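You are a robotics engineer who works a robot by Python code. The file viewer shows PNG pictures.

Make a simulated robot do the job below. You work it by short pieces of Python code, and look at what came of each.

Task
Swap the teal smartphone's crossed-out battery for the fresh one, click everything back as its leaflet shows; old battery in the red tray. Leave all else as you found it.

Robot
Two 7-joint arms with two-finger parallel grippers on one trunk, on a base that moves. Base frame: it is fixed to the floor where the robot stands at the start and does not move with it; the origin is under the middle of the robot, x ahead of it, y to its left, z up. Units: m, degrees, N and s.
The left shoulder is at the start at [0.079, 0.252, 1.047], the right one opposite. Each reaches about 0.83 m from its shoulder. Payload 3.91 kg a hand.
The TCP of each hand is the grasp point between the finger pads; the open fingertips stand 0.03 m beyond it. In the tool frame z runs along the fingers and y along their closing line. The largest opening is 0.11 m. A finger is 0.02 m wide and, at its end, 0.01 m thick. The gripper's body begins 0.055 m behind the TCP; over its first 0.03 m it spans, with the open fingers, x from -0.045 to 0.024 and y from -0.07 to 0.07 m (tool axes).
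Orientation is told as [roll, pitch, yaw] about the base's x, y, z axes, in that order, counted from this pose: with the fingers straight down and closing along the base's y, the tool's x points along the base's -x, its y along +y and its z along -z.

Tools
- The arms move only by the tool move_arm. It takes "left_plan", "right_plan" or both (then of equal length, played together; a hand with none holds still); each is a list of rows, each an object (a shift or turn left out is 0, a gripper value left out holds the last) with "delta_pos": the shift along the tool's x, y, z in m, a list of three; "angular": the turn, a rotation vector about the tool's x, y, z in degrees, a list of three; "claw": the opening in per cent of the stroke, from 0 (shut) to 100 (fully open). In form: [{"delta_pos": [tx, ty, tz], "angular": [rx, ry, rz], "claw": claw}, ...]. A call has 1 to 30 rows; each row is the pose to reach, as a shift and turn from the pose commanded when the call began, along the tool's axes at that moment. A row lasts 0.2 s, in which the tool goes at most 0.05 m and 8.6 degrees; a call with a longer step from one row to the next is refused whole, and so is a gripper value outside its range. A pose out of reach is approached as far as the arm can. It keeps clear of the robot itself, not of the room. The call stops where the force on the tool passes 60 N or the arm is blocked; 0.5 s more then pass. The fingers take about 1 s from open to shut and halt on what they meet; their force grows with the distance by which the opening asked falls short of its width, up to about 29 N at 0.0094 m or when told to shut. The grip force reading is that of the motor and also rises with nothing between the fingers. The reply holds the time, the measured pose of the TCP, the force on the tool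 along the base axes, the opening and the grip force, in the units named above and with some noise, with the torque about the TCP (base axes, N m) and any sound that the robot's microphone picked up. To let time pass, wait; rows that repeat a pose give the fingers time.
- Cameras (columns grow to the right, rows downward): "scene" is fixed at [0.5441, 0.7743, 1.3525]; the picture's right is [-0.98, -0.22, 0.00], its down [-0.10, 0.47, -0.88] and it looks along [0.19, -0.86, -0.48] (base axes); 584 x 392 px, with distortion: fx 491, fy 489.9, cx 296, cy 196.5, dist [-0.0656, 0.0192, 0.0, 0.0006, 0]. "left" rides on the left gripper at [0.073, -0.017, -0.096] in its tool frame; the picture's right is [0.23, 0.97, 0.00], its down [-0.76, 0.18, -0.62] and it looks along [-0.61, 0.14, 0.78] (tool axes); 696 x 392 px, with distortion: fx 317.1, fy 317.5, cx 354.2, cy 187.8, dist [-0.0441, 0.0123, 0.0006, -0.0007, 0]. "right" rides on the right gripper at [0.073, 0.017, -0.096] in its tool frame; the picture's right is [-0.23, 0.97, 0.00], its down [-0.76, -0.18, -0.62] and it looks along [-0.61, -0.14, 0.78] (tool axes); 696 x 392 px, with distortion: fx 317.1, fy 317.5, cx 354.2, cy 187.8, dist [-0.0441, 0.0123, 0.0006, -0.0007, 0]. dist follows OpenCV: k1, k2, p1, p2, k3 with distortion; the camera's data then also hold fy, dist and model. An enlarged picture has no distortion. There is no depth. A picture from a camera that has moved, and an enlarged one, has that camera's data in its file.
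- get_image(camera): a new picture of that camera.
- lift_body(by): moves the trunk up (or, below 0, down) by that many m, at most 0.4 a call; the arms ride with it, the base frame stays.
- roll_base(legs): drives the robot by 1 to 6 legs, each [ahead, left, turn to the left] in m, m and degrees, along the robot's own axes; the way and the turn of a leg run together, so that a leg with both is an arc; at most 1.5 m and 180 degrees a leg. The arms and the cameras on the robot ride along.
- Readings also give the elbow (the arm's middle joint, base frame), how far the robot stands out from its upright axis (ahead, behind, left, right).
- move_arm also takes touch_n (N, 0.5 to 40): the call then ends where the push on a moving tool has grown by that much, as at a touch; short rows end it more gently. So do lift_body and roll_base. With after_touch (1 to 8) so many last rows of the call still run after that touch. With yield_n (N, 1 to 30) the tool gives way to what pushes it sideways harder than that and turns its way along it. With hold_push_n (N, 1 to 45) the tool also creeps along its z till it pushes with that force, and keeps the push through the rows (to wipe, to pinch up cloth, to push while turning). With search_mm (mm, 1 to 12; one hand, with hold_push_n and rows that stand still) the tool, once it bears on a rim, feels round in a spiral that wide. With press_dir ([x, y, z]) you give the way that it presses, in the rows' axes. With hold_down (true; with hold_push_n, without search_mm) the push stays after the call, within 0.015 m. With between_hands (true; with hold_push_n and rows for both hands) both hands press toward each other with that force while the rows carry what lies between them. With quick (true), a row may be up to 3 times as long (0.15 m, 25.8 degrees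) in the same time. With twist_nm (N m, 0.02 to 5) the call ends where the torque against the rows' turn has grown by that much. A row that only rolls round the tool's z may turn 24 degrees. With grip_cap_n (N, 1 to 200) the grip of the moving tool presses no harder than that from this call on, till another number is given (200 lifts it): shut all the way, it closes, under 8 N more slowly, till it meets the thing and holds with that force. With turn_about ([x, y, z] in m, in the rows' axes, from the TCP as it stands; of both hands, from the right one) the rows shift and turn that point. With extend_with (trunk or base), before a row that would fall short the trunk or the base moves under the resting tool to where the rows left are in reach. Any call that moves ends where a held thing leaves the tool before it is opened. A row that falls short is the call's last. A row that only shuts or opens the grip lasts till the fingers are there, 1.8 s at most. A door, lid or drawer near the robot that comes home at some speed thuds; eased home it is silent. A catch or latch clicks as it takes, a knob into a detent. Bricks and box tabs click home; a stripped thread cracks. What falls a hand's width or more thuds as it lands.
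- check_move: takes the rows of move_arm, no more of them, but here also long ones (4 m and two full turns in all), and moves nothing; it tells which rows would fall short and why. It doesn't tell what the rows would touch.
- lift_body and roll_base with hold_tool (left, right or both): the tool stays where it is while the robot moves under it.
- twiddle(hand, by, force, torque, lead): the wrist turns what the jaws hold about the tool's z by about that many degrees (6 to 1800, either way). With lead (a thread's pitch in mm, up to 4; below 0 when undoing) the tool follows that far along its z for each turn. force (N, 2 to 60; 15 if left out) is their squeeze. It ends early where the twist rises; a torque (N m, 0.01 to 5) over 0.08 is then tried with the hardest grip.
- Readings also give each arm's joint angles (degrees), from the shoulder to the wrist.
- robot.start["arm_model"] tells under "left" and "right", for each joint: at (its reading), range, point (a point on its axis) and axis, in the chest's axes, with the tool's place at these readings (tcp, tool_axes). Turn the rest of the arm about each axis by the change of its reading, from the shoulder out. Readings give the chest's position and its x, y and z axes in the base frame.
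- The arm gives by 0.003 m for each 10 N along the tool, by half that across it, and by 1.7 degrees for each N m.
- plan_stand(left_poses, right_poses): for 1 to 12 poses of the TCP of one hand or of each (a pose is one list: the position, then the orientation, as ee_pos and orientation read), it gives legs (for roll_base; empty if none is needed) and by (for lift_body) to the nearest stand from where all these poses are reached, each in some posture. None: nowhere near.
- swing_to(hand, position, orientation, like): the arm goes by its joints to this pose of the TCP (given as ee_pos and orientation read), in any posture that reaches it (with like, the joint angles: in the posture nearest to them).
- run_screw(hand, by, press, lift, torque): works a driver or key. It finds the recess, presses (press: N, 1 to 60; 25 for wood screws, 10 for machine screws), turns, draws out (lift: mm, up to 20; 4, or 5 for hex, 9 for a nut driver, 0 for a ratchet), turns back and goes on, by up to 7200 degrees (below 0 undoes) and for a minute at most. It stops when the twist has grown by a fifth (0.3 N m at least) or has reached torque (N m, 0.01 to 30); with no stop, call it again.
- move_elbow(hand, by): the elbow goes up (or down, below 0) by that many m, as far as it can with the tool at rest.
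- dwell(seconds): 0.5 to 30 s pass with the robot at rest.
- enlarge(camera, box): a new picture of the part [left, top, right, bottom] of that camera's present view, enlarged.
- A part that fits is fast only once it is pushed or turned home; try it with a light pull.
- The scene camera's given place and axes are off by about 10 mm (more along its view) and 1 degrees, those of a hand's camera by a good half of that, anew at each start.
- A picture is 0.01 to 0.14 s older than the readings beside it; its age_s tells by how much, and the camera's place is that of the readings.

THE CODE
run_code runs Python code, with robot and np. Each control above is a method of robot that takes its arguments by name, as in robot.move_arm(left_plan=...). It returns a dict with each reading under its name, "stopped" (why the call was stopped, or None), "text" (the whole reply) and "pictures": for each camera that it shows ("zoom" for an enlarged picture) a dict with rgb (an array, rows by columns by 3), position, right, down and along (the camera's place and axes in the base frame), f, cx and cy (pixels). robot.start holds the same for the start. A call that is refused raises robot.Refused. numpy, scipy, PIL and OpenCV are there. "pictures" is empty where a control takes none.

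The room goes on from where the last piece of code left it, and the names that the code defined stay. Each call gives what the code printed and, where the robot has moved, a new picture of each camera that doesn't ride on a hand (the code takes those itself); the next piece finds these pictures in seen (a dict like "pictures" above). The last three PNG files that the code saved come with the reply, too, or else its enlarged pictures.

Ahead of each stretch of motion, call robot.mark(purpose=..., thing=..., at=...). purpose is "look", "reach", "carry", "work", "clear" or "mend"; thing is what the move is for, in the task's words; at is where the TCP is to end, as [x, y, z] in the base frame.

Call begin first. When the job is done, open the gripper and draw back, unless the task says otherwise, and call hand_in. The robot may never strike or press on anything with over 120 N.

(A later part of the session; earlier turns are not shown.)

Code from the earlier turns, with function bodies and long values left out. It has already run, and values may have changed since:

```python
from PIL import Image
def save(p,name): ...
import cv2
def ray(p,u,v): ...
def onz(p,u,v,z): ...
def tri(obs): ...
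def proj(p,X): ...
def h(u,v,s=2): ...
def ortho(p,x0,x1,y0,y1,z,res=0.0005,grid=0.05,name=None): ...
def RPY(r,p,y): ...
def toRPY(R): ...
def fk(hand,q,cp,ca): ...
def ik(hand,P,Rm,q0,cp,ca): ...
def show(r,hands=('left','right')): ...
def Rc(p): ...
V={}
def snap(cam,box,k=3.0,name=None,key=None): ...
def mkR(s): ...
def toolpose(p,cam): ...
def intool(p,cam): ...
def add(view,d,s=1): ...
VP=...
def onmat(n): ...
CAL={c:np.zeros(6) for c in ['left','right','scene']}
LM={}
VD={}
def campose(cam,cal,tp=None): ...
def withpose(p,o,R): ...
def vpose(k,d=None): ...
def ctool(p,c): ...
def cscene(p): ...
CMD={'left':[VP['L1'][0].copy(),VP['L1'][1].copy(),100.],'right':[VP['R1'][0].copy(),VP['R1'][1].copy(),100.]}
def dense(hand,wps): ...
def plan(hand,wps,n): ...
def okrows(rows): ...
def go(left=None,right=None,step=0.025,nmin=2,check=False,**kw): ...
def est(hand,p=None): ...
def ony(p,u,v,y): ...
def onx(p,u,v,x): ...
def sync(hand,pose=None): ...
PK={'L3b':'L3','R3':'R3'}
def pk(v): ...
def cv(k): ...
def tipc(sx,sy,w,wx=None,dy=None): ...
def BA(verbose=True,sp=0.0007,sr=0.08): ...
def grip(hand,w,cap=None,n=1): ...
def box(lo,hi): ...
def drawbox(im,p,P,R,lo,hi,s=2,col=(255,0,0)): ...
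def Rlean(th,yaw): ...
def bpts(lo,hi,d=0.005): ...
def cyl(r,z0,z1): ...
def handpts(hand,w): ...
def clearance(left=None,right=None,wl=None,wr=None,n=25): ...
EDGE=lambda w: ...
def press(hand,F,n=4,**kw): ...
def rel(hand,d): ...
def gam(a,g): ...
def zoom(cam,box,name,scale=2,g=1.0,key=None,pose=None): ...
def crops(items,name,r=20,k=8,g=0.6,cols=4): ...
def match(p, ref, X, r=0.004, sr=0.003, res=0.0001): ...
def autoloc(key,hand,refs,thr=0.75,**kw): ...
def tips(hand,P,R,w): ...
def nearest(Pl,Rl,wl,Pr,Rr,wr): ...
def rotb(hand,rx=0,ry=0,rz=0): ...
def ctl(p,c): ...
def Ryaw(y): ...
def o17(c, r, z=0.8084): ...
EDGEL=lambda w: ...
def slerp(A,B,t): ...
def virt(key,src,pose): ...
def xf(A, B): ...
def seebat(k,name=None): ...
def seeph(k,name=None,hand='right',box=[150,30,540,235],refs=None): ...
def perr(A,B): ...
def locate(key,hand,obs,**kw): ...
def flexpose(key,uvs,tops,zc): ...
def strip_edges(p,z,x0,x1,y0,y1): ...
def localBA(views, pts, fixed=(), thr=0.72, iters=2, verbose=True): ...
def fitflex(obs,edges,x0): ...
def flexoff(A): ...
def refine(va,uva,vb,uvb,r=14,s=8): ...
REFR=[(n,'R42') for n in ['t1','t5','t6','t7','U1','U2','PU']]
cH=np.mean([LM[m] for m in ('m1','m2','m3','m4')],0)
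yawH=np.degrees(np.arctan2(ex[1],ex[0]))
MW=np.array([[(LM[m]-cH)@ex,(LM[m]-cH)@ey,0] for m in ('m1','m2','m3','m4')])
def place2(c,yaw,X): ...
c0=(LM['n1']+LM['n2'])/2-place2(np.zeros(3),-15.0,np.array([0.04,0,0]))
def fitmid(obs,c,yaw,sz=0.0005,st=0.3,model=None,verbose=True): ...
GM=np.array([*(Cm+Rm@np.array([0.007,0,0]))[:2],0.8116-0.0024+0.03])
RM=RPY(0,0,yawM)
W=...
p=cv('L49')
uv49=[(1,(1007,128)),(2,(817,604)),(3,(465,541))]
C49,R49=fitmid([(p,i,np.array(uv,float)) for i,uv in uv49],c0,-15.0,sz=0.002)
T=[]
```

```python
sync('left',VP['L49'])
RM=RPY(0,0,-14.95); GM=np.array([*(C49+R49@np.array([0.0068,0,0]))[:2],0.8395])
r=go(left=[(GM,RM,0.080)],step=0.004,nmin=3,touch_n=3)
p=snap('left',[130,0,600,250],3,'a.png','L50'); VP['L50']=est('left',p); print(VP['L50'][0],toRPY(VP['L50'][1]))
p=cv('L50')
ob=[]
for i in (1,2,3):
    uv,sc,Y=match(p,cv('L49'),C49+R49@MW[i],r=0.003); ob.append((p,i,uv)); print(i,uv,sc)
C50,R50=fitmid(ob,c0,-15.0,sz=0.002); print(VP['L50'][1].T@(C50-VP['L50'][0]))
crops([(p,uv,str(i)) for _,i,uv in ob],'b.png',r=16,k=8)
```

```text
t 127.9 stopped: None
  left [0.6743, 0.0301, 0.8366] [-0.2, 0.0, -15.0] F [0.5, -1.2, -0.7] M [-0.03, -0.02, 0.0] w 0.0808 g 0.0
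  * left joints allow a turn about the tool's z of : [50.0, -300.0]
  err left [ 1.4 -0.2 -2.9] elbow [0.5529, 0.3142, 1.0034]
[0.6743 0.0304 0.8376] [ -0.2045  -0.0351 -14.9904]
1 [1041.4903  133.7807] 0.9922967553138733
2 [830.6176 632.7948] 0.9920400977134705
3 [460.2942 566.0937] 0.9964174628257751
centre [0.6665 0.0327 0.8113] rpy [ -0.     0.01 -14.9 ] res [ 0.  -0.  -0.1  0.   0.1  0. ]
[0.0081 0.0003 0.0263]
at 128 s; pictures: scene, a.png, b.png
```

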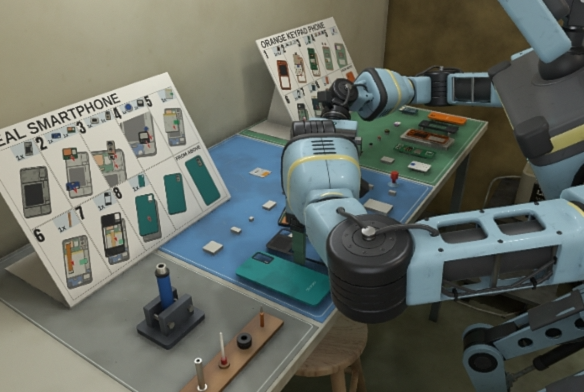

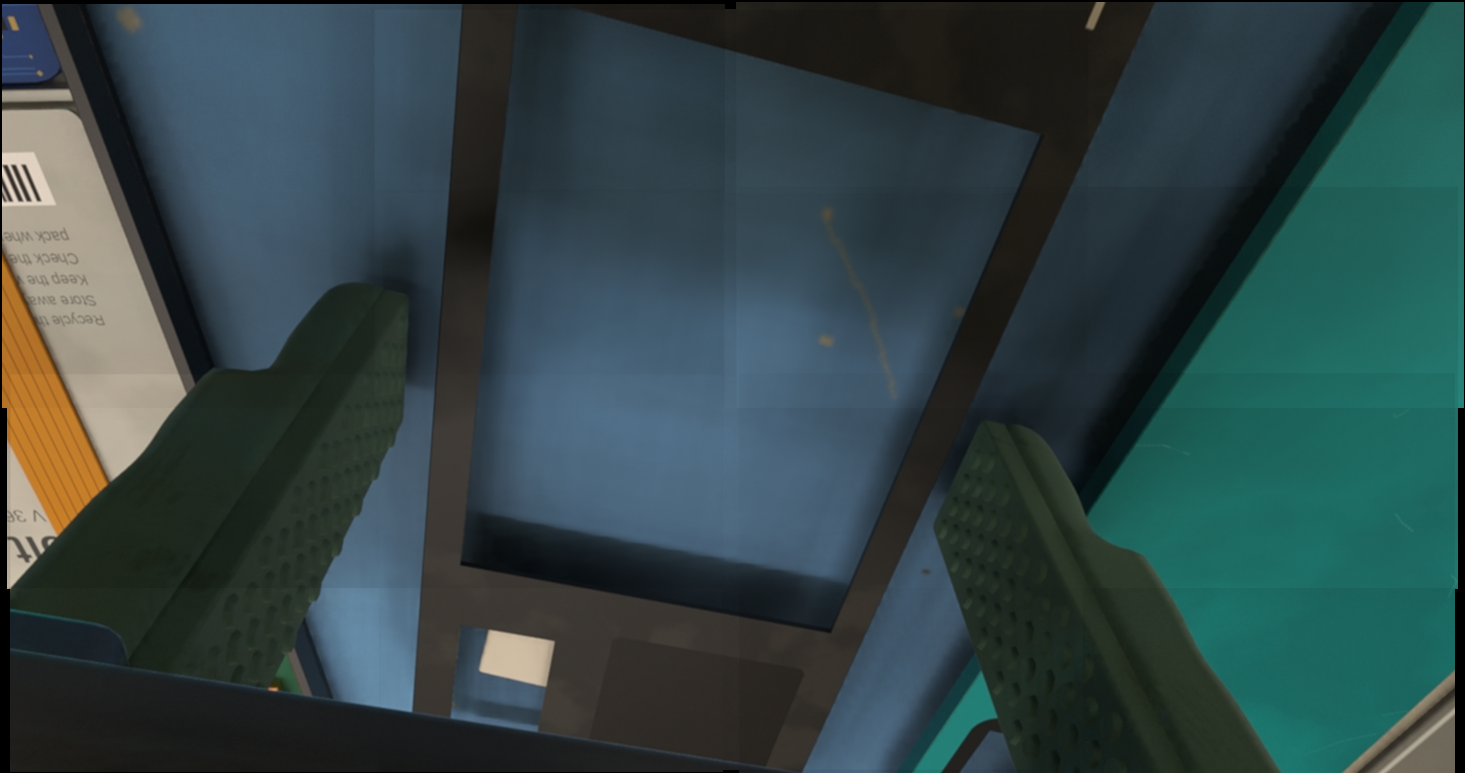

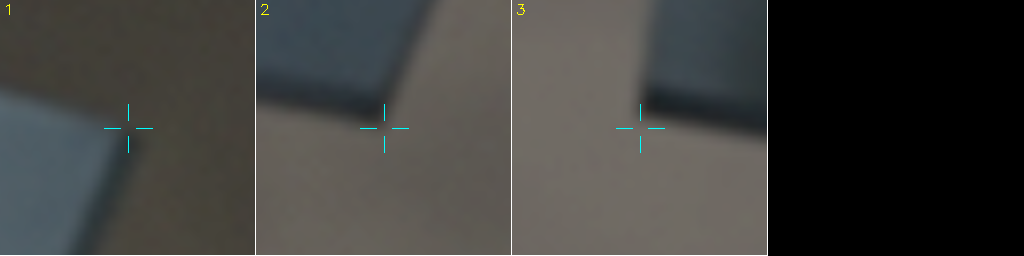

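```python
r=grip('left',0.0,cap=10)
p=snap('left',[130,0,600,250],3,'a.png','L51'); VP['L51']=est('left',p); print(VP['L51'][0],toRPY(VP['L51'][1]))
p=cv('L51')
ob=[]
for i in (1,2,3):
    uv,sc,Y=match(p,cv('L49'),C49+R49@MW[i],r=0.003); ob.append((p,i,uv)); print(i,uv,sc)
C51,R51=fitmid(ob,c0,-15.0,sz=0.002); print(VP['L51'][1].T@(C51-VP['L51'][0]))
# references at home
Image.fromarray(gam(V['L7']['rgb'],0.7)).save('b.png')
print([(k,VP[k][0].round(4),toRPY(VP[k][1]).round(1),k in VD) for k in ['L7','L8','L9','L10','L11','L12','L13','L14']])
```

```text
t 129.1 stopped: None
  left [0.6744, 0.0301, 0.8364] [-0.2, 0.0, -15.0] F [-0.5, -0.1, -0.6] M [0.02, 0.02, 0.02] w 0.0733 g 8.0
  * left_mean force : [0.09, -0.13, 0.18]
  * right_mean force : [0.11, -0.06, -0.02]
  * left joints allow a turn about the tool's z of : [50.0, -300.0]
[0.6743 0.0304 0.8374] [ -0.2046  -0.0344 -14.9904]
1 [1038.2023  132.856 ] 0.9912129044532776
2 [828.6862 632.3148] 0.9911640286445618
3 [456.6657 569.5515] 0.9896279573440552
centre [0.6664 0.0322 0.8118] rpy [ -0.36   0.18 -14.7 ] res [-0.3 -0.2  0.1  1.1  0.3 -0.7]
[ 0.0081 -0.0002  0.0256]
[('L7', array([ 0.6739, -0.0749,  0.8483]), array([ 0.2,  0.2, -1.4]), True), ('L8', array([ 0.6724, -0.077 ,  0.8392]), array([-0.3,  0. , -1.4]), True), ('L9', array([ 0.6718, -0.0781,  0.8384]), array([-0.3,  0.1, -1.4]), True), ('L10', array([ 0.6718, -0.0776,  0.8425]), array([-0.1, -0. , -1.4]), True), ('L11', array([ 0.673 , -0.0771,  0.8411]), array([-0.1, -0. , -1.4]), True), ('L12', array([ 0.6717, -0.0765,  0.8388]), array([-0.2, -0. , -1.4]), True), ('L13', array([ 0.6722, -0.0773,  0.8412]), array([-0.3, -0.1, -0.9]), True), ('L14', array([ 0.6722, -0.0428,  0.8427]), array([ 0. ,  0.1, -0.9]), True)]
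at 129 s; pictures: scene, a.png, b.png
```

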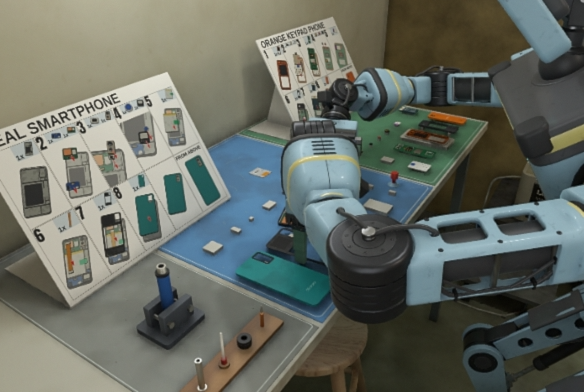

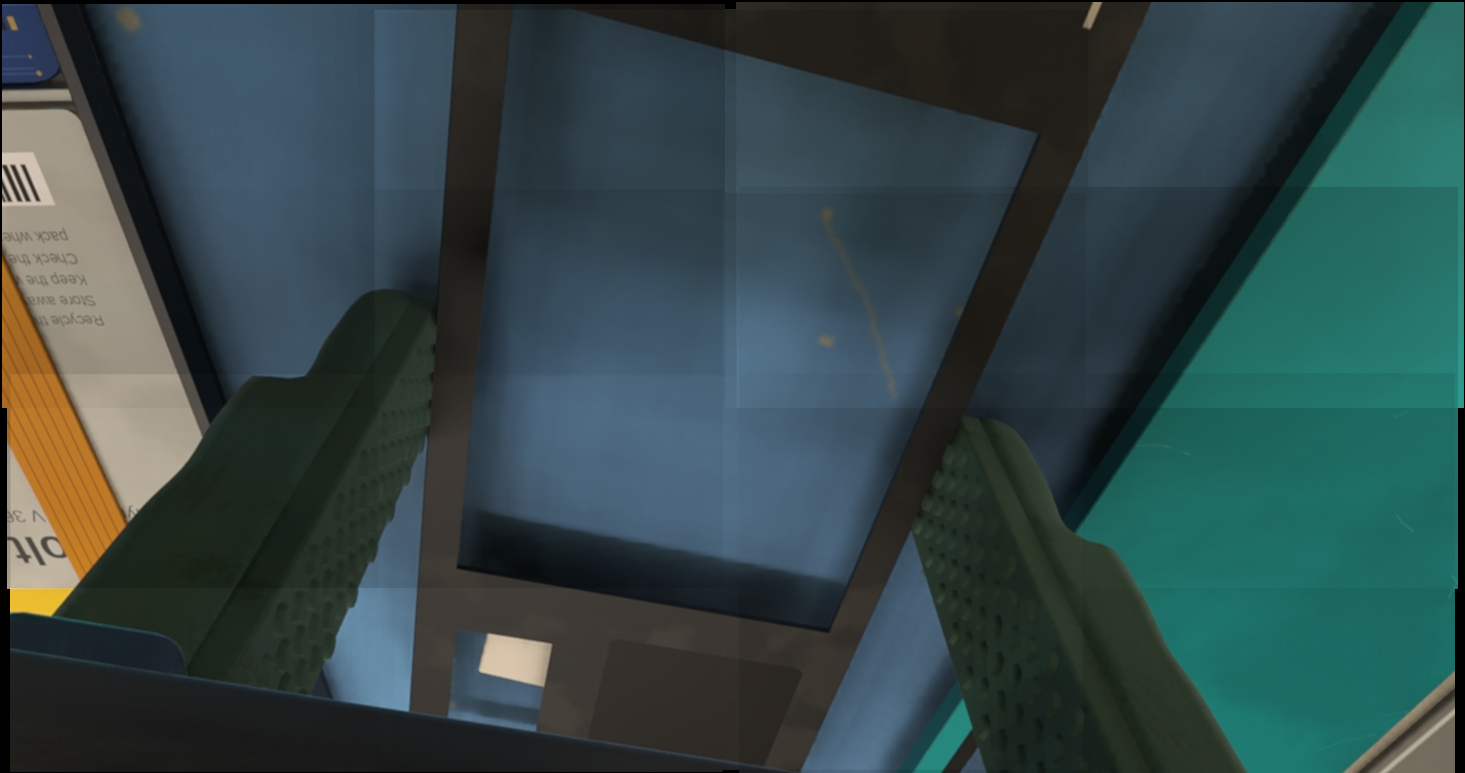

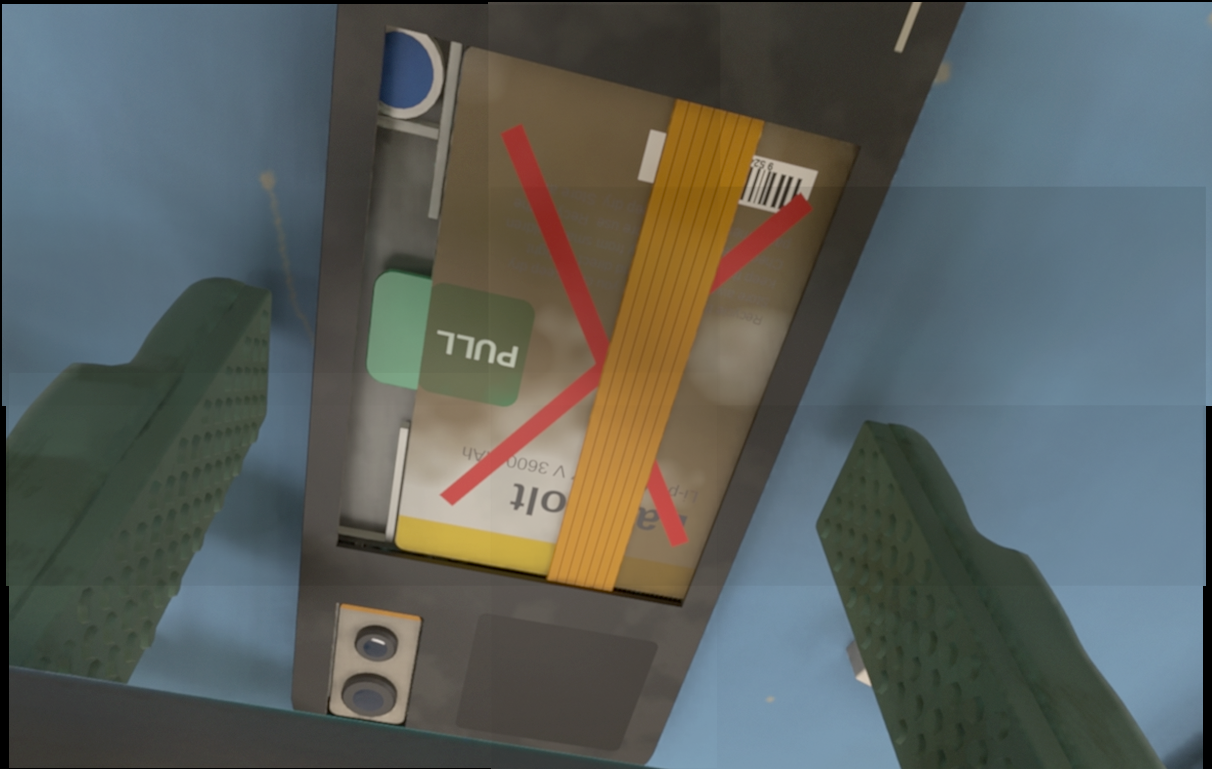

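```python
RH=Ryaw(yawH)
TM=xf((C51,Ryaw(-14.9)),(cH,RH))(VP['L51']); print(TM[0],toRPY(TM[1]))
RT=RPY(0.2,0,toRPY(TM[1])[2])
robot.mark(purpose='carry',thing='mid frame',at=[float(a) for a in TM[0]])
sync('left',VP['L51']); P0=CMD['left'][0].copy(); R0_=CMD['left'][1].copy()
W=[(P0+[0,0,0.011],None),(P0+[0.0005,-0.022,0.022],slerp(R0_,RT,0.25)),(TM[0]+[0,0.012,0.020],slerp(R0_,RT,0.97)),(TM[0]+[0,0,0.009],RT)]
clearance(left=W,wl=0.074)
r=go(left=W,step=0.012)
out=seeph('52','a.png','left',[130,0,600,250],[('t1','L42'),('t9','L42'),('PU','R42'),('t2','L42'),('t3','L42'),('t4','L42'),('LA','L42'),('BC','R42')])
q=snap('right',[235,30,450,160],6,'b.png','R52')
```

```text
[ 0.6781 -0.0763  0.836 ] [-0.2046 -0.0344 -1.1979]
gap mm [138 138 138 137 133 128 122 117 112 107 101  96  91  86  80  75  71  66  62  58  54  51  48  44  39] 
low L 0.8072 low R 0.8621
t 131.8 stopped: None
  left [0.6781, -0.0777, 0.8482] [0.1, 0.0, -1.5] F [-0.4, -0.3, 0.4] M [0.0, 0.0, 0.03] w 0.0732 g 9.0
  * left joints allow a turn about the tool's z of : [60.0, -280.0]
  err left [-0.  -1.4  3.2] elbow [0.5679, 0.2102, 1.0083]
L52 [ 0.6769 -0.0764  0.8483] [ 0.06 -0.06 -1.69] d [-1.   1.3  0.5] res 6.4 n 6
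   [('t1', 0.94), ('t9', 0.92), ('PU', 0.98), ('t2', 0.95), ('t3', 0.7), ('t4', 0.82), ('LA', 0.91), ('BC', 0.43)]
at 132 s; pictures: scene, a.png, b.png
```

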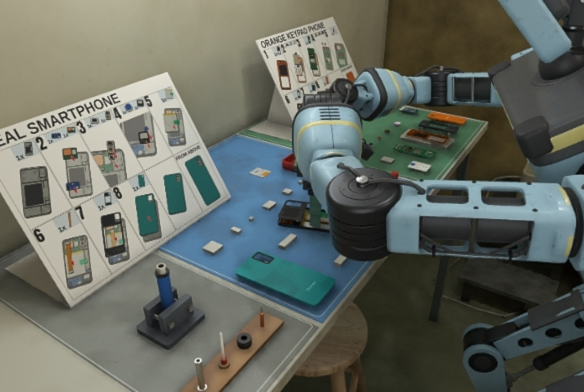

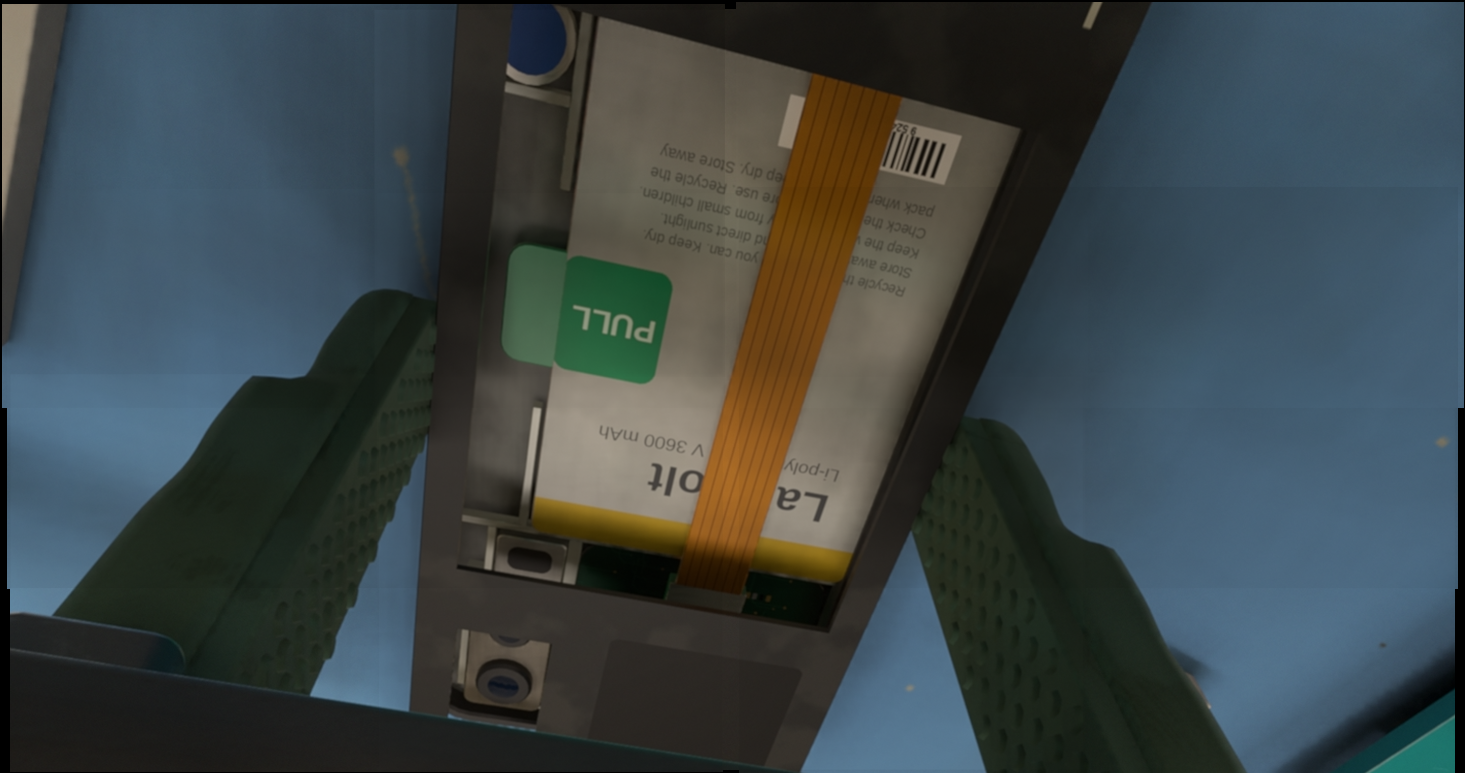

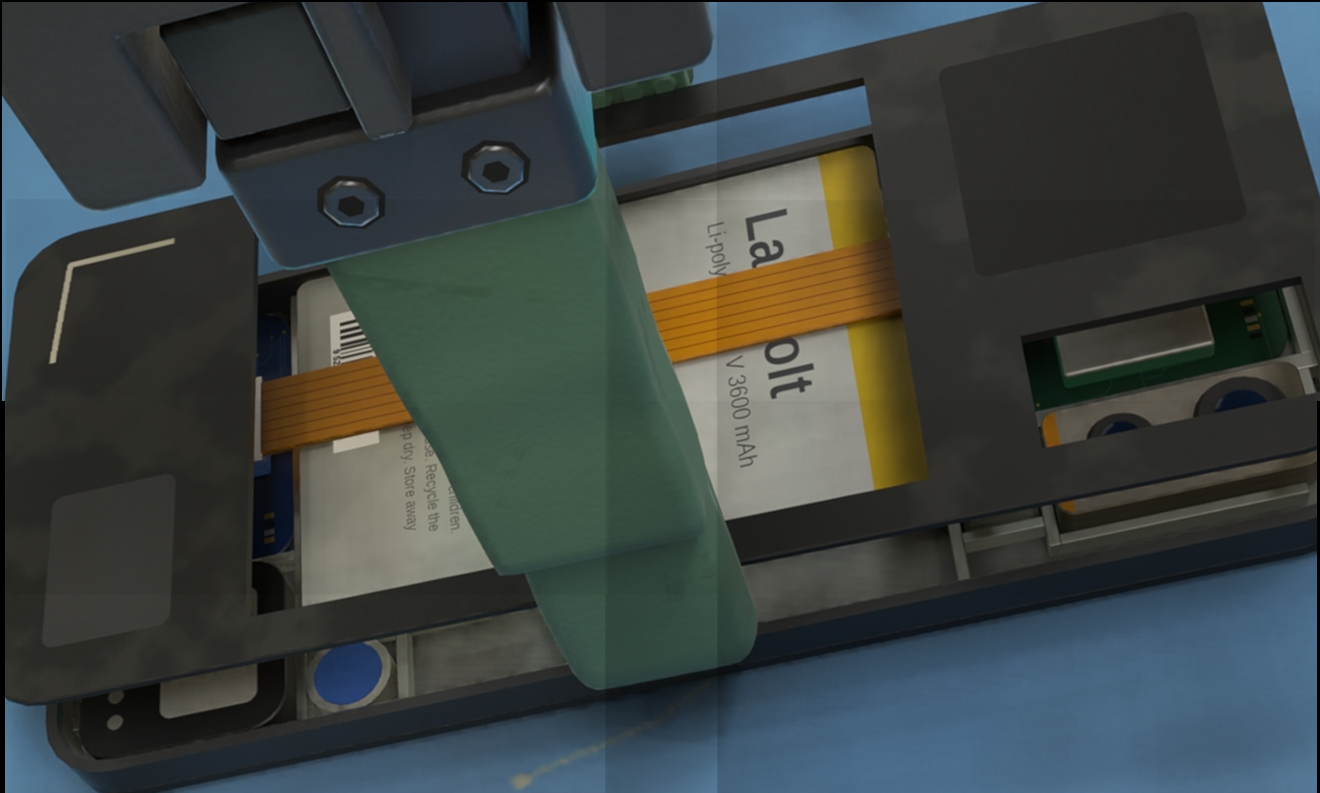

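```python
PK['R52']='R49'
p=cv('L52'); q=cv('R52')
for n,ref in [('t1','L42'),('t9','L42'),('PU','R42'),('t2','L42'),('t4','L42'),('LA','L42'),('PU','L48'),('t9','L48'),('t5','L48'),('t1','L48')]:
    uv,sc,Y=match(p,cv(ref),LM[n]); print(n,ref,round(sc,2),((Y-LM[n])*1000).round(2))
obL=[(p,i,match(p,withpose(V['L51'],*campose('left',CAL['left'],vpose('L52'))),xf(VP['L51'],vpose('L52'))((C51+R51@MW[i],np.eye(3)))[0],r=0.003)[0]) for i in (1,2,3)]
obL0=[(p,1,np.array([1038.2,132.9])),(p,2,np.array([828.7,632.3])),(p,3,np.array([456.7,569.5]))]
obR=[(q,0,np.array([250,617.])),(q,2,np.array([864,78.])),(q,3,np.array([928,479.]))]
crops([(a,uv,str(i)) for a,i,uv in obL0+obR],'a.png',r=16,k=8,g=0.5,cols=3)
```

```text
t1 L42 0.94 [0. 0. 0.]
t9 L42 0.92 [-0.1  0.1  0. ]
PU R42 0.98 [0. 0. 0.]
t2 L42 0.95 [0.  0.1 0. ]
t4 L42 0.82 [ 0.6 -0.7  0. ]
LA L42 0.91 [-0.1  0.1  0. ]
PU L48 0.99 [-0.1  0.   0. ]
t9 L48 0.94 [-0.1  0.1  0. ]
t5 L48 0.81 [-0.4  0.   0. ]
t1 L48 0.99 [0. 0. 0.]
at 132 s; pictures: a.png
```

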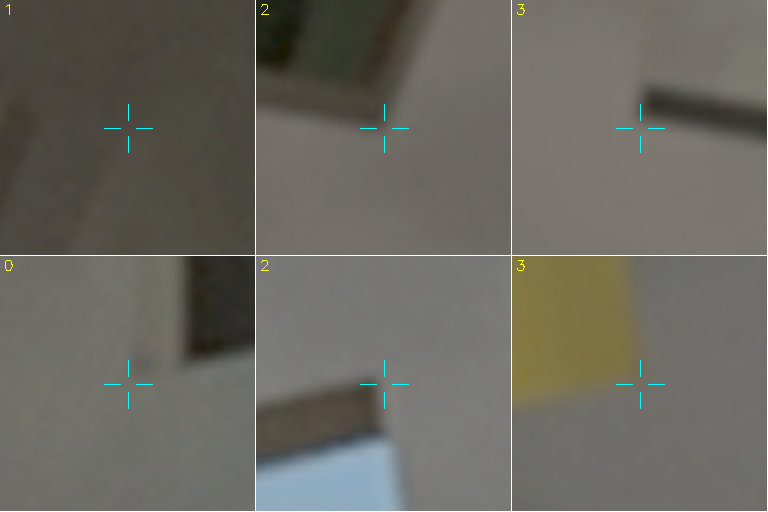

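```python
REFW=[('t1','L42'),('t9','L42'),('PU','R42'),('t2','L42'),('LA','L42')]
autoloc('L52','left',REFW,sr=0.2); p=cv('L52')
LM['mo']=onz(p,545,62,0.8070); LM['ri']=onz(p,566,189,0.8064); LM['rj']=onz(p,570,100,0.8064); LM['bc2']=onz(p,930,160,0.8084); LM['le']=onz(p,503,685,0.8109)
p7=cv('L7')
for n in ['t9','ri','rj','mo','PU','bc2','t1','LA','le']:
    uv,sc,Y=match(p7,p,LM[n],r=0.004 if n!='le' else 0.005); print(n,LM[n].round(4),round(sc,2),'then-now',((Y-LM[n])*1000).round(2))
obL0=[(p,1,np.array([1039,133.])),(p,2,np.array([828.7,632.])),(p,3,np.array([456.7,568.2]))]
obR=[(q,0,np.array([250.7,615.7])),(q,2,np.array([862.8,77.2])),(q,3,np.array([928.5,478.5]))]
cg=cH+[0,0,0.012]
for o in (obL0,obR,obL0+obR): C,Rm=fitmid(o,cg,yawH,sz=0.003,st=1.0); print(((C-cH)*1000).round(2))
T=[ortho(cv(k),0.62,0.765,-0.12,-0.035,z,0.0002,0.02) for k,z in (('L7',0.8064),('L52',0.8064),('R49',0.8064))]
Image.fromarray(gam(np.hstack(T),0.6)).save('a.png')
```

```text
L52 [ 0.677  -0.0764  0.8483] [ 0.06 -0.03 -1.64] d [-0.9  1.2  0.5] res 1.1 n 5
   [('t1', 0.95), ('t9', 0.92), ('PU', 0.98), ('t2', 0.96), ('LA', 0.91)]
t9 [ 0.686  -0.0996  0.8064] 0.72 then-now [0.5 0.4 0. ]
ri [ 0.6519 -0.0991  0.8064] 0.52 then-now [-3.  -2.8  0. ]
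rj [ 0.6407 -0.0999  0.8064] 0.31 then-now [0.6 0.7 0. ]
mo [ 0.6368 -0.1035  0.807 ] 0.64 then-now [0.6 0.8 0. ]
PU [ 0.6689 -0.0901  0.8085] 0.94 then-now [0.7 0.2 0. ]
bc2 [ 0.6379 -0.0519  0.8084] 0.59 then-now [1.  0.3 0. ]
t1 [ 0.6868 -0.0867  0.8085] 0.21 then-now [0.6 0.1 0. ]
LA [ 0.6943 -0.0525  0.8084] 0.13 then-now [0.9 0.  0. ]
le [ 0.7442 -0.1001  0.8109] 0.69 then-now [0.2 0.1 0. ]
centre [ 0.6689 -0.0763  0.8226] rpy [-0.35  0.33 -1.48] res [ 0.  -0.1 -0.3  0.2  0.3  0. ]
[-1.18  0.14 12.28]
centre [ 0.669  -0.075   0.8211] rpy [-0.07  0.11 -1.79] res [-0.  0.  0. -0.  0. -0.]
[-1.04  1.52 10.74]
centre [ 0.669 -0.076  0.822] rpy [-0.7  -0.32 -1.77] res [ 0.   1.3 -0.3  0.1  1.5  0.1 -2.4  2.7  0.4  0.4  0.3 -0.9]
[-1.01  0.49 11.6 ]
at 132 s; pictures: a.png
```

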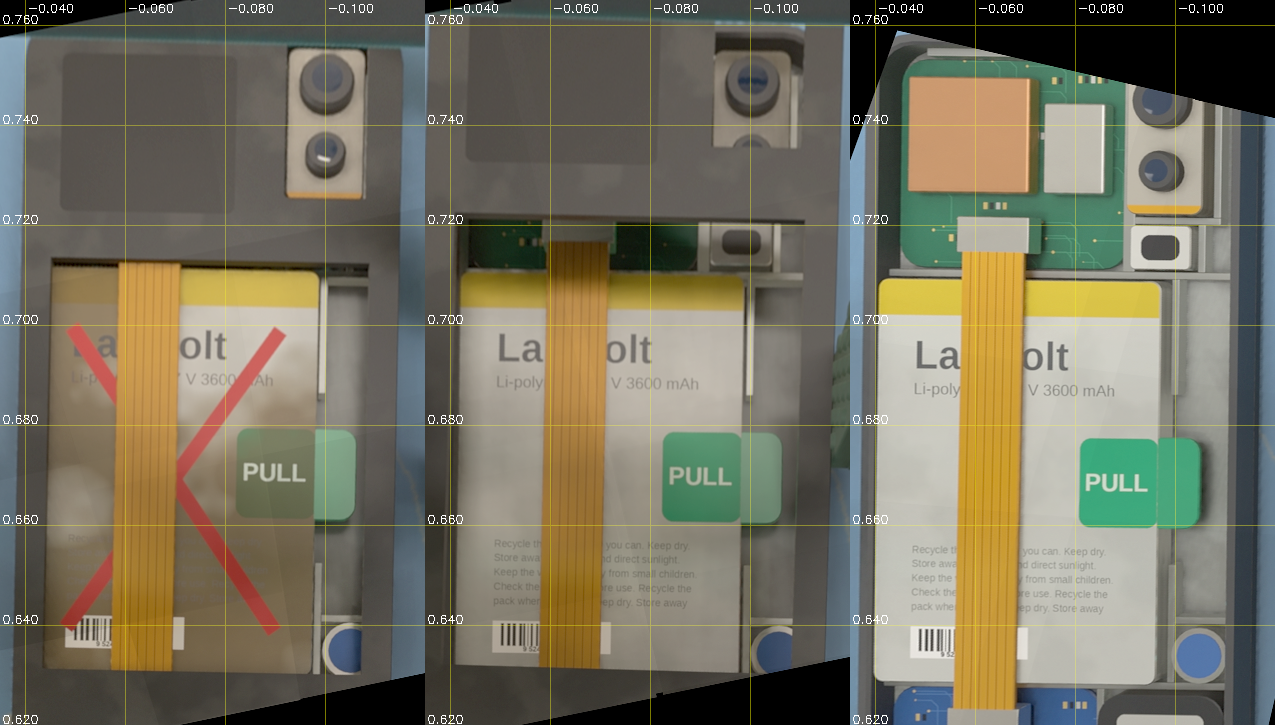

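```python
def strip(k,z,y0=-0.120,y1=-0.104,x0=0.59,x1=0.765,res=0.0001,g=0.5,sq=4):
    im=ortho(cv(k) if isinstance(k,str) else k,x0,x1,y0,y1,z,res/2,0); im=cv2.resize(im,(im.shape[1],im.shape[0]//sq),interpolation=cv2.INTER_AREA); im=gam(im,g).copy()
    for y in np.arange(np.ceil(y0/0.002)*0.002,y1,0.002):
        c=int(round((y1-y)/(res/2))); im[::6,min(c,im.shape[1]-1)]=(255,255,0); cv2.putText(im,'%d'%round(y*1000),(c-14,12),0,0.35,(255,255,255),1)
    for x in np.arange(np.ceil(x0/0.02)*0.02,x1,0.02):
        r_=int((x1-x)/(res/2)/sq); cv2.putText(im,'%d'%round(x*1000),(0,r_+4),0,0.35,(255,255,255),1)
    im[:,-2:]=255
    return im
Image.fromarray(np.hstack([strip('R49',0.8094),strip('R52',0.8094),strip('R52',0.8226),strip('L52',0.8229),strip('R49',0.8094,-0.048,-0.032)])).save('a.png')
```

```text
at 132 s; pictures: a.png
```

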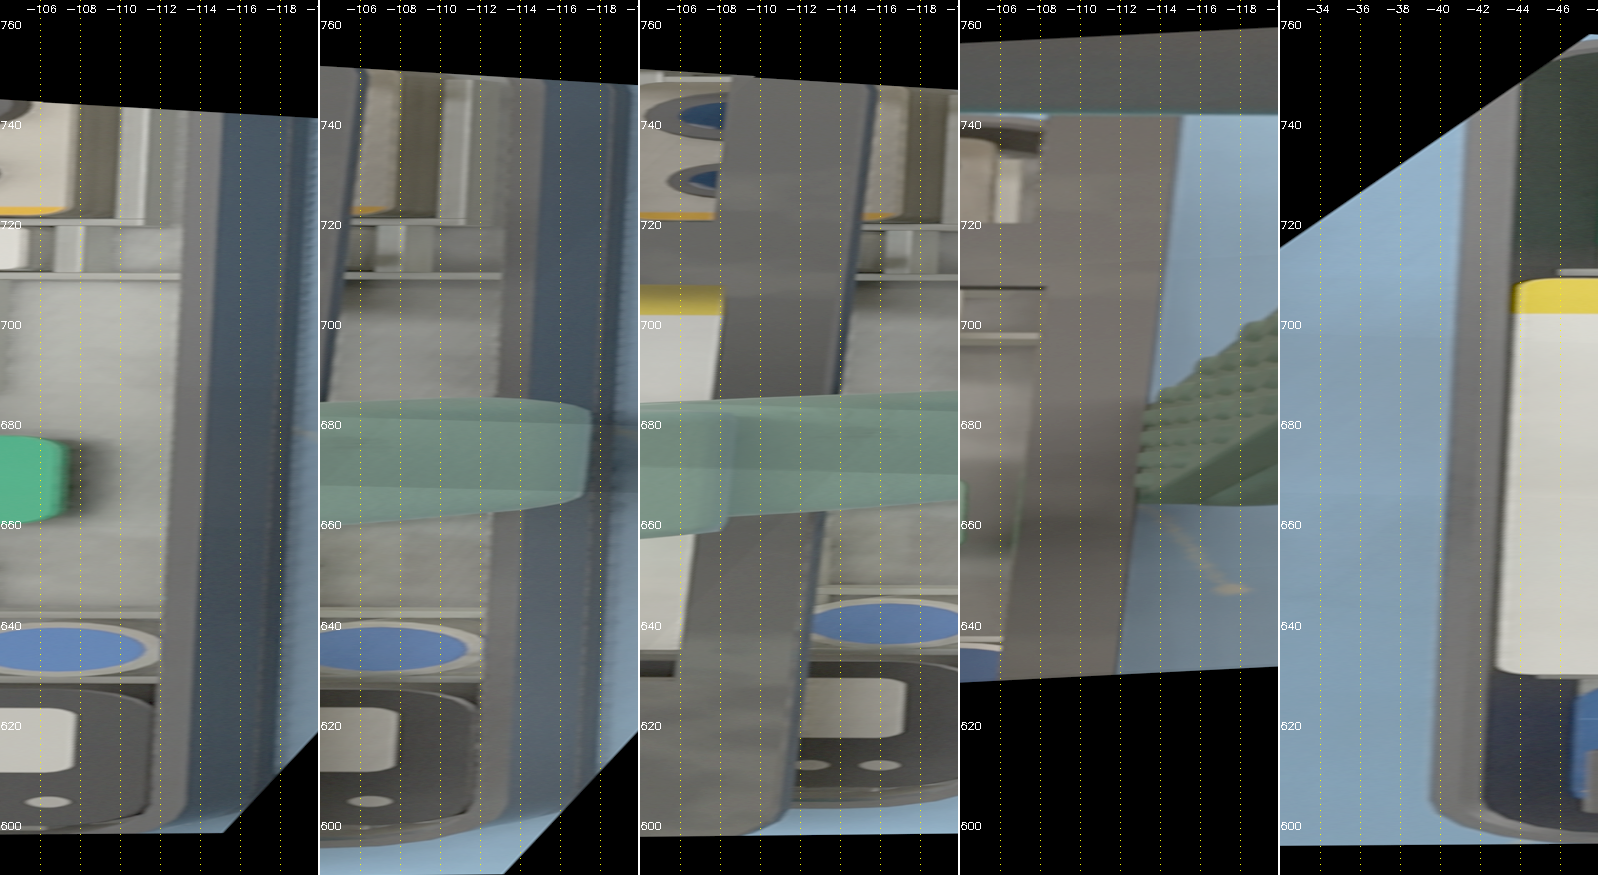

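```python
cN=np.array([0.6693,-0.0771,0.8104]); yawN=-0.76
P52,R52=vpose('L52'); sync('left',(P52,R52))
TM=(np.array([0.6774,-0.0773,0.8360]),RPY(0.3,0,-0.69))
r=go(left=[(TM[0]+[0,0,0.0062],TM[1])],step=0.003,nmin=3,touch_n=2.5)
out=seeph('53','a.png','left',[130,0,600,250],REFW)
q=snap('right',[235,30,450,160],6,'b.png','R53'); PK['R53']='R49'
perr(out,TM); zt=out[0][2]-0.0256
Image.fromarray(np.hstack([strip('R49',0.8094),strip('R53',zt),strip('L53',zt+0.0003),strip('L53',zt-0.0003,-0.048,-0.032),strip('R49',0.8094,-0.048,-0.032)])).save('c.png')
```

```text
t 132.6 stopped: None
  left [0.6778, -0.0764, 0.8406] [0.1, -0.1, -0.6] F [0.2, -0.6, 0.4] M [0.01, 0.0, -0.01] w 0.0732 g 8.6
  * left joints allow a turn about the tool's z of : [60.0, -280.0]
  err left [ 0.4  0.9 -1.6] elbow [0.5684, 0.2083, 1.0067]
L53 [ 0.6773 -0.0766  0.842 ] [ 0.   -0.1  -0.64] d [-0.7  0.9  1.1] res 1.0 n 5
   [('t1', 0.96), ('t9', 0.91), ('PU', 0.98), ('t2', 0.96), ('LA', 0.86)]
to go mm [ 0.05 -0.67 -6.03] deg [ 0.3   0.1  -0.05]
at 133 s; pictures: scene, a.png, b.png, c.png
```

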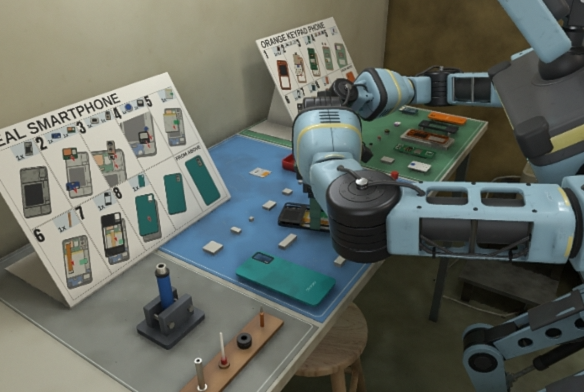

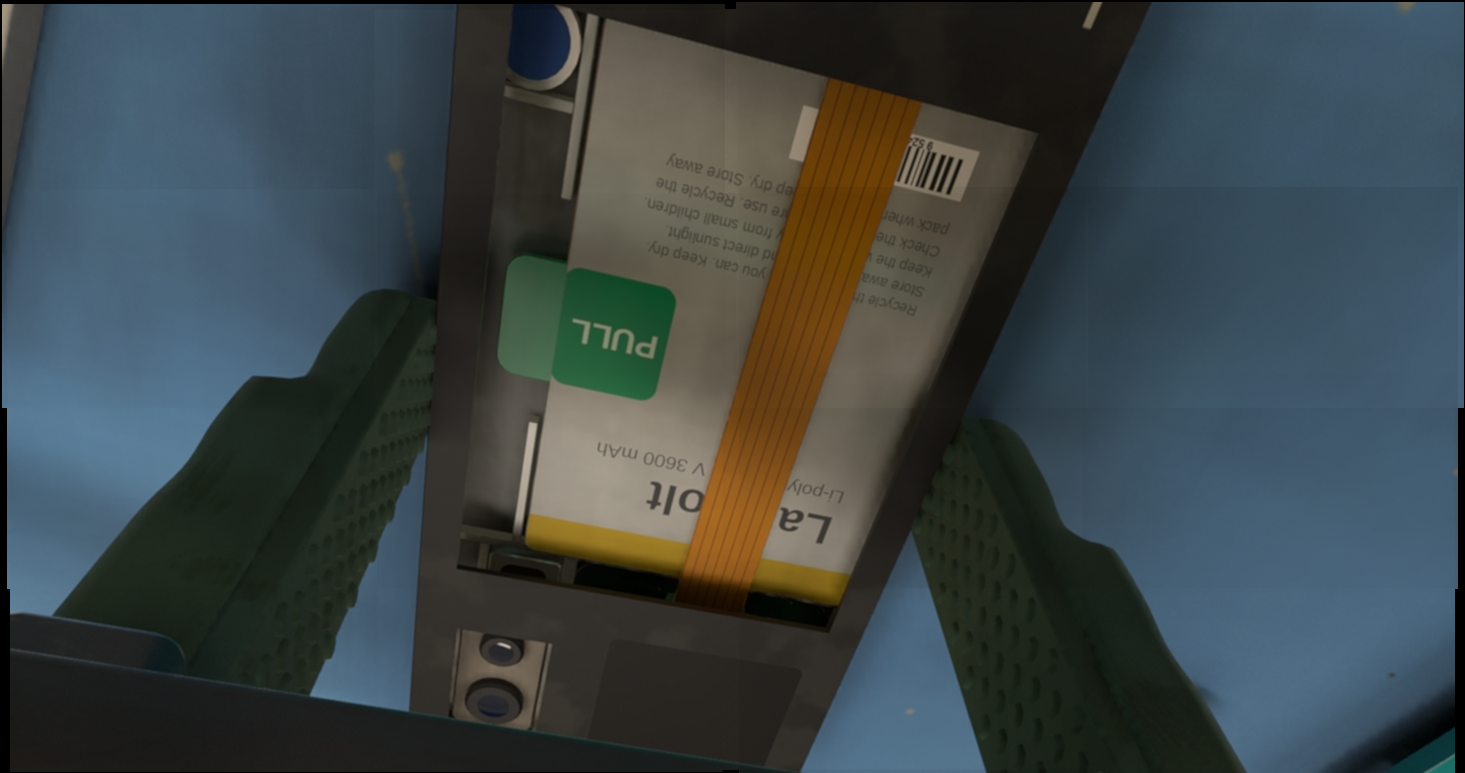

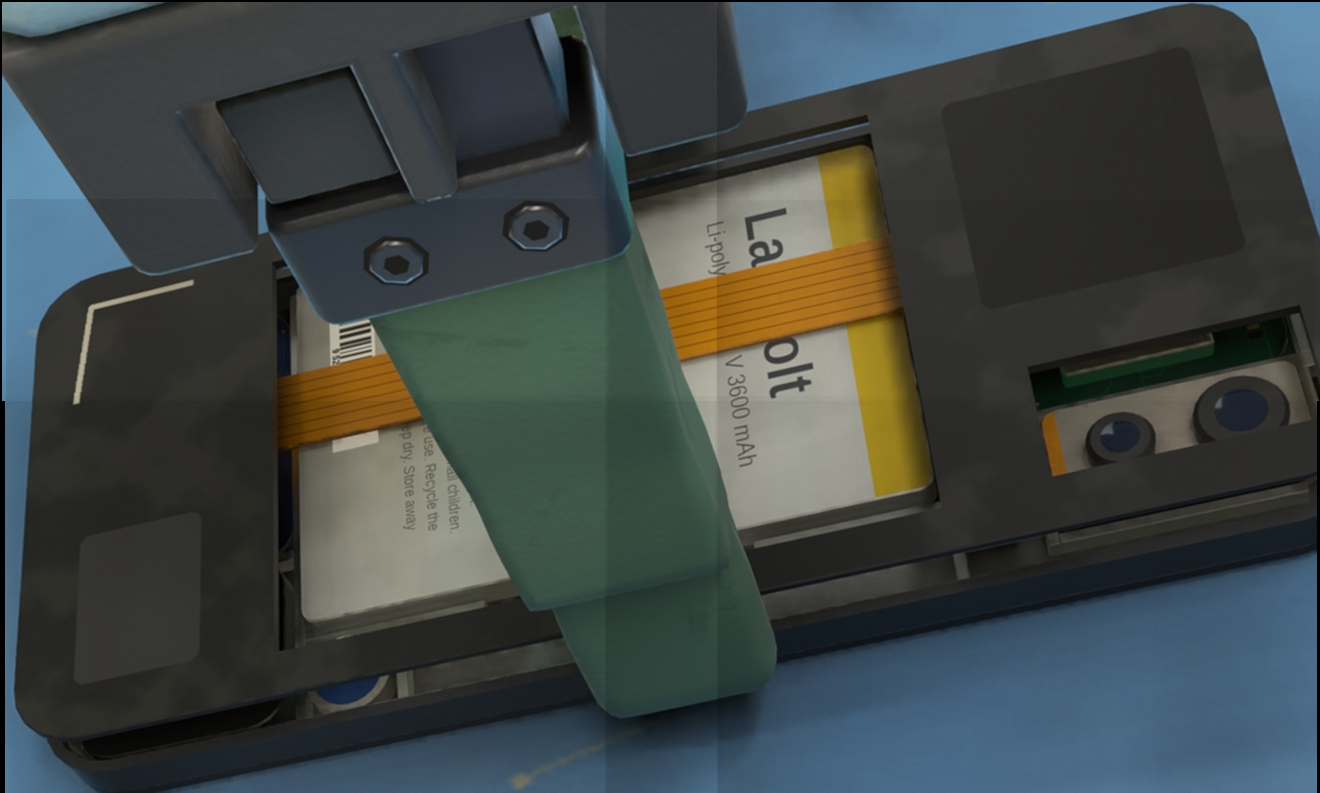

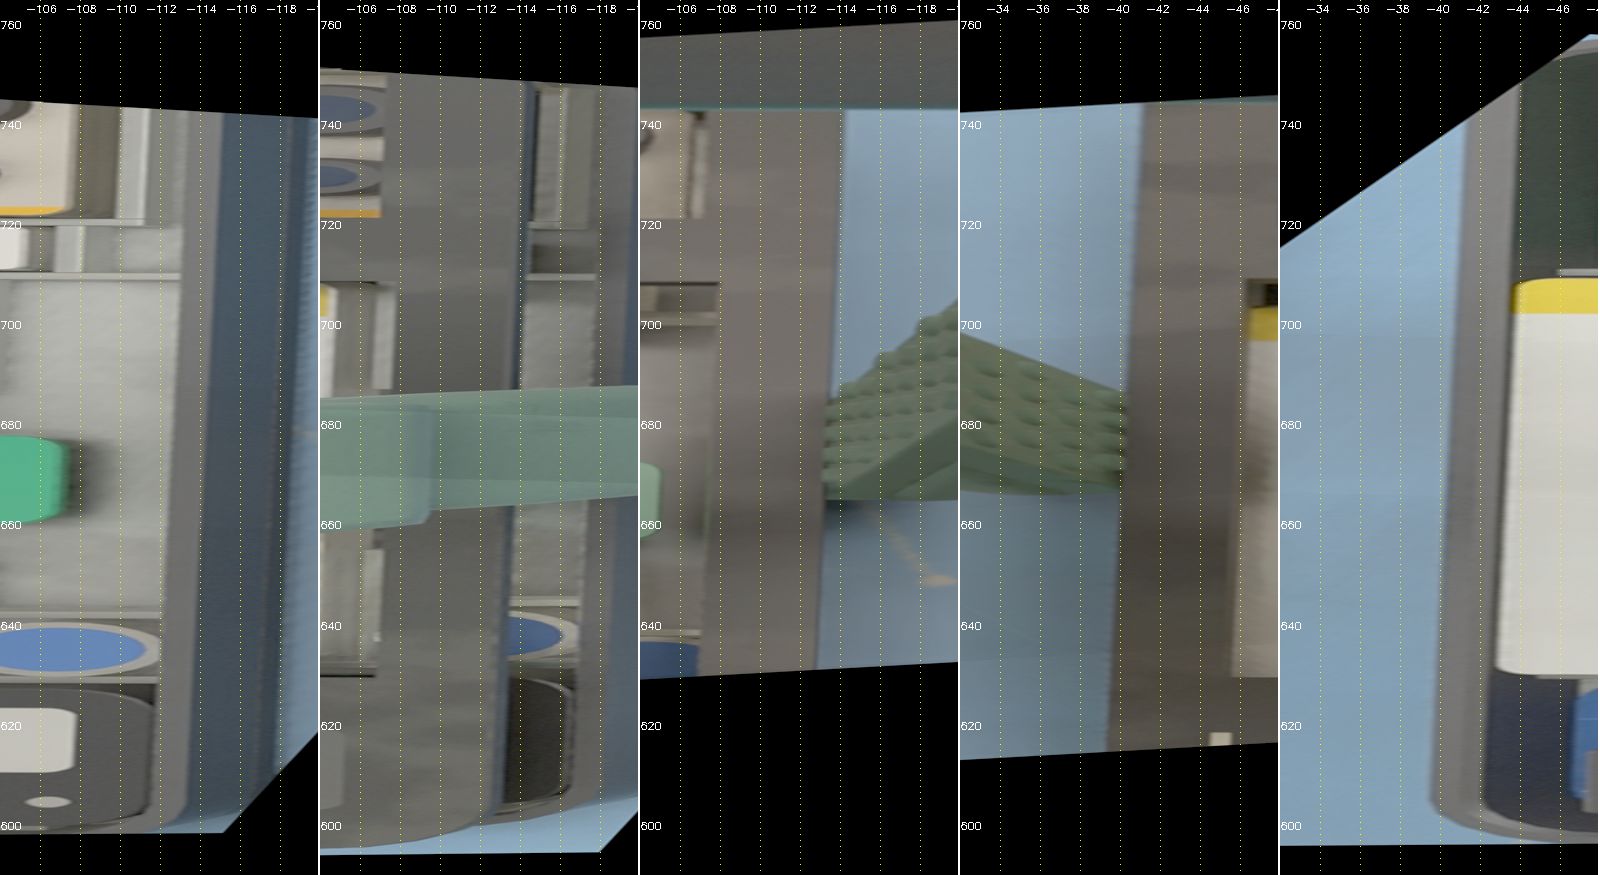

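```python
sync('left',out)
r=go(left=[(rel('left',[0.0001,-0.0006,-0.002]),RPY(0.1,-0.05,-0.66)),(rel('left',[0.0001,-0.0006,-0.0072]),RPY(0.1,-0.05,-0.66))],step=0.0015,nmin=4,touch_n=2.5)
out=seeph('54','a.png','left',[130,0,600,250],REFW)
q=snap('right',[235,30,450,160],6,'b.png','R54'); PK['R54']='R49'
perr(out,TM); zt=out[0][2]-0.0256
Image.fromarray(np.hstack([strip('R49',0.8094),strip('R54',zt),strip('L54',zt+0.0003),strip('L54',zt-0.0003,-0.048,-0.032),strip('R49',0.8094,-0.048,-0.032)])).save('c.png')
```

```text
t 134.0 stopped: stopped in row 4 (left hand): the force on the tool changed by as much as was asked; the commanded pose now lies on the row's line, as far along as the tool got
  left [0.6772, -0.0766, 0.8404] [0.4, 0.0, -0.6] F [0.5, 0.0, 0.4] M [-0.03, -0.01, -0.05] w 0.0732 g 8.9
  * left joints allow a turn about the tool's z of : [60.0, -280.0]
  * stopped in row 4 (left hand) : the force on the tool changed by as much as was asked; the commanded pose now lies on the row's line, as far along as the tool got
  err left [-0.2  0.6  5.6] elbow [0.5672, 0.2101, 1.0069]
L54 [ 0.677  -0.0773  0.8401] [ 0.35 -0.01 -0.67] d [-0.1  0.1  0.4] res 1.0 n 5
   [('t1', 0.96), ('t9', 0.91), ('PU', 0.98), ('t2', 0.95), ('LA', 0.81)]
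to go mm [ 0.43  0.03 -4.1 ] deg [-0.05  0.02 -0.02]
at 134 s; pictures: scene, a.png, b.png, c.png
```

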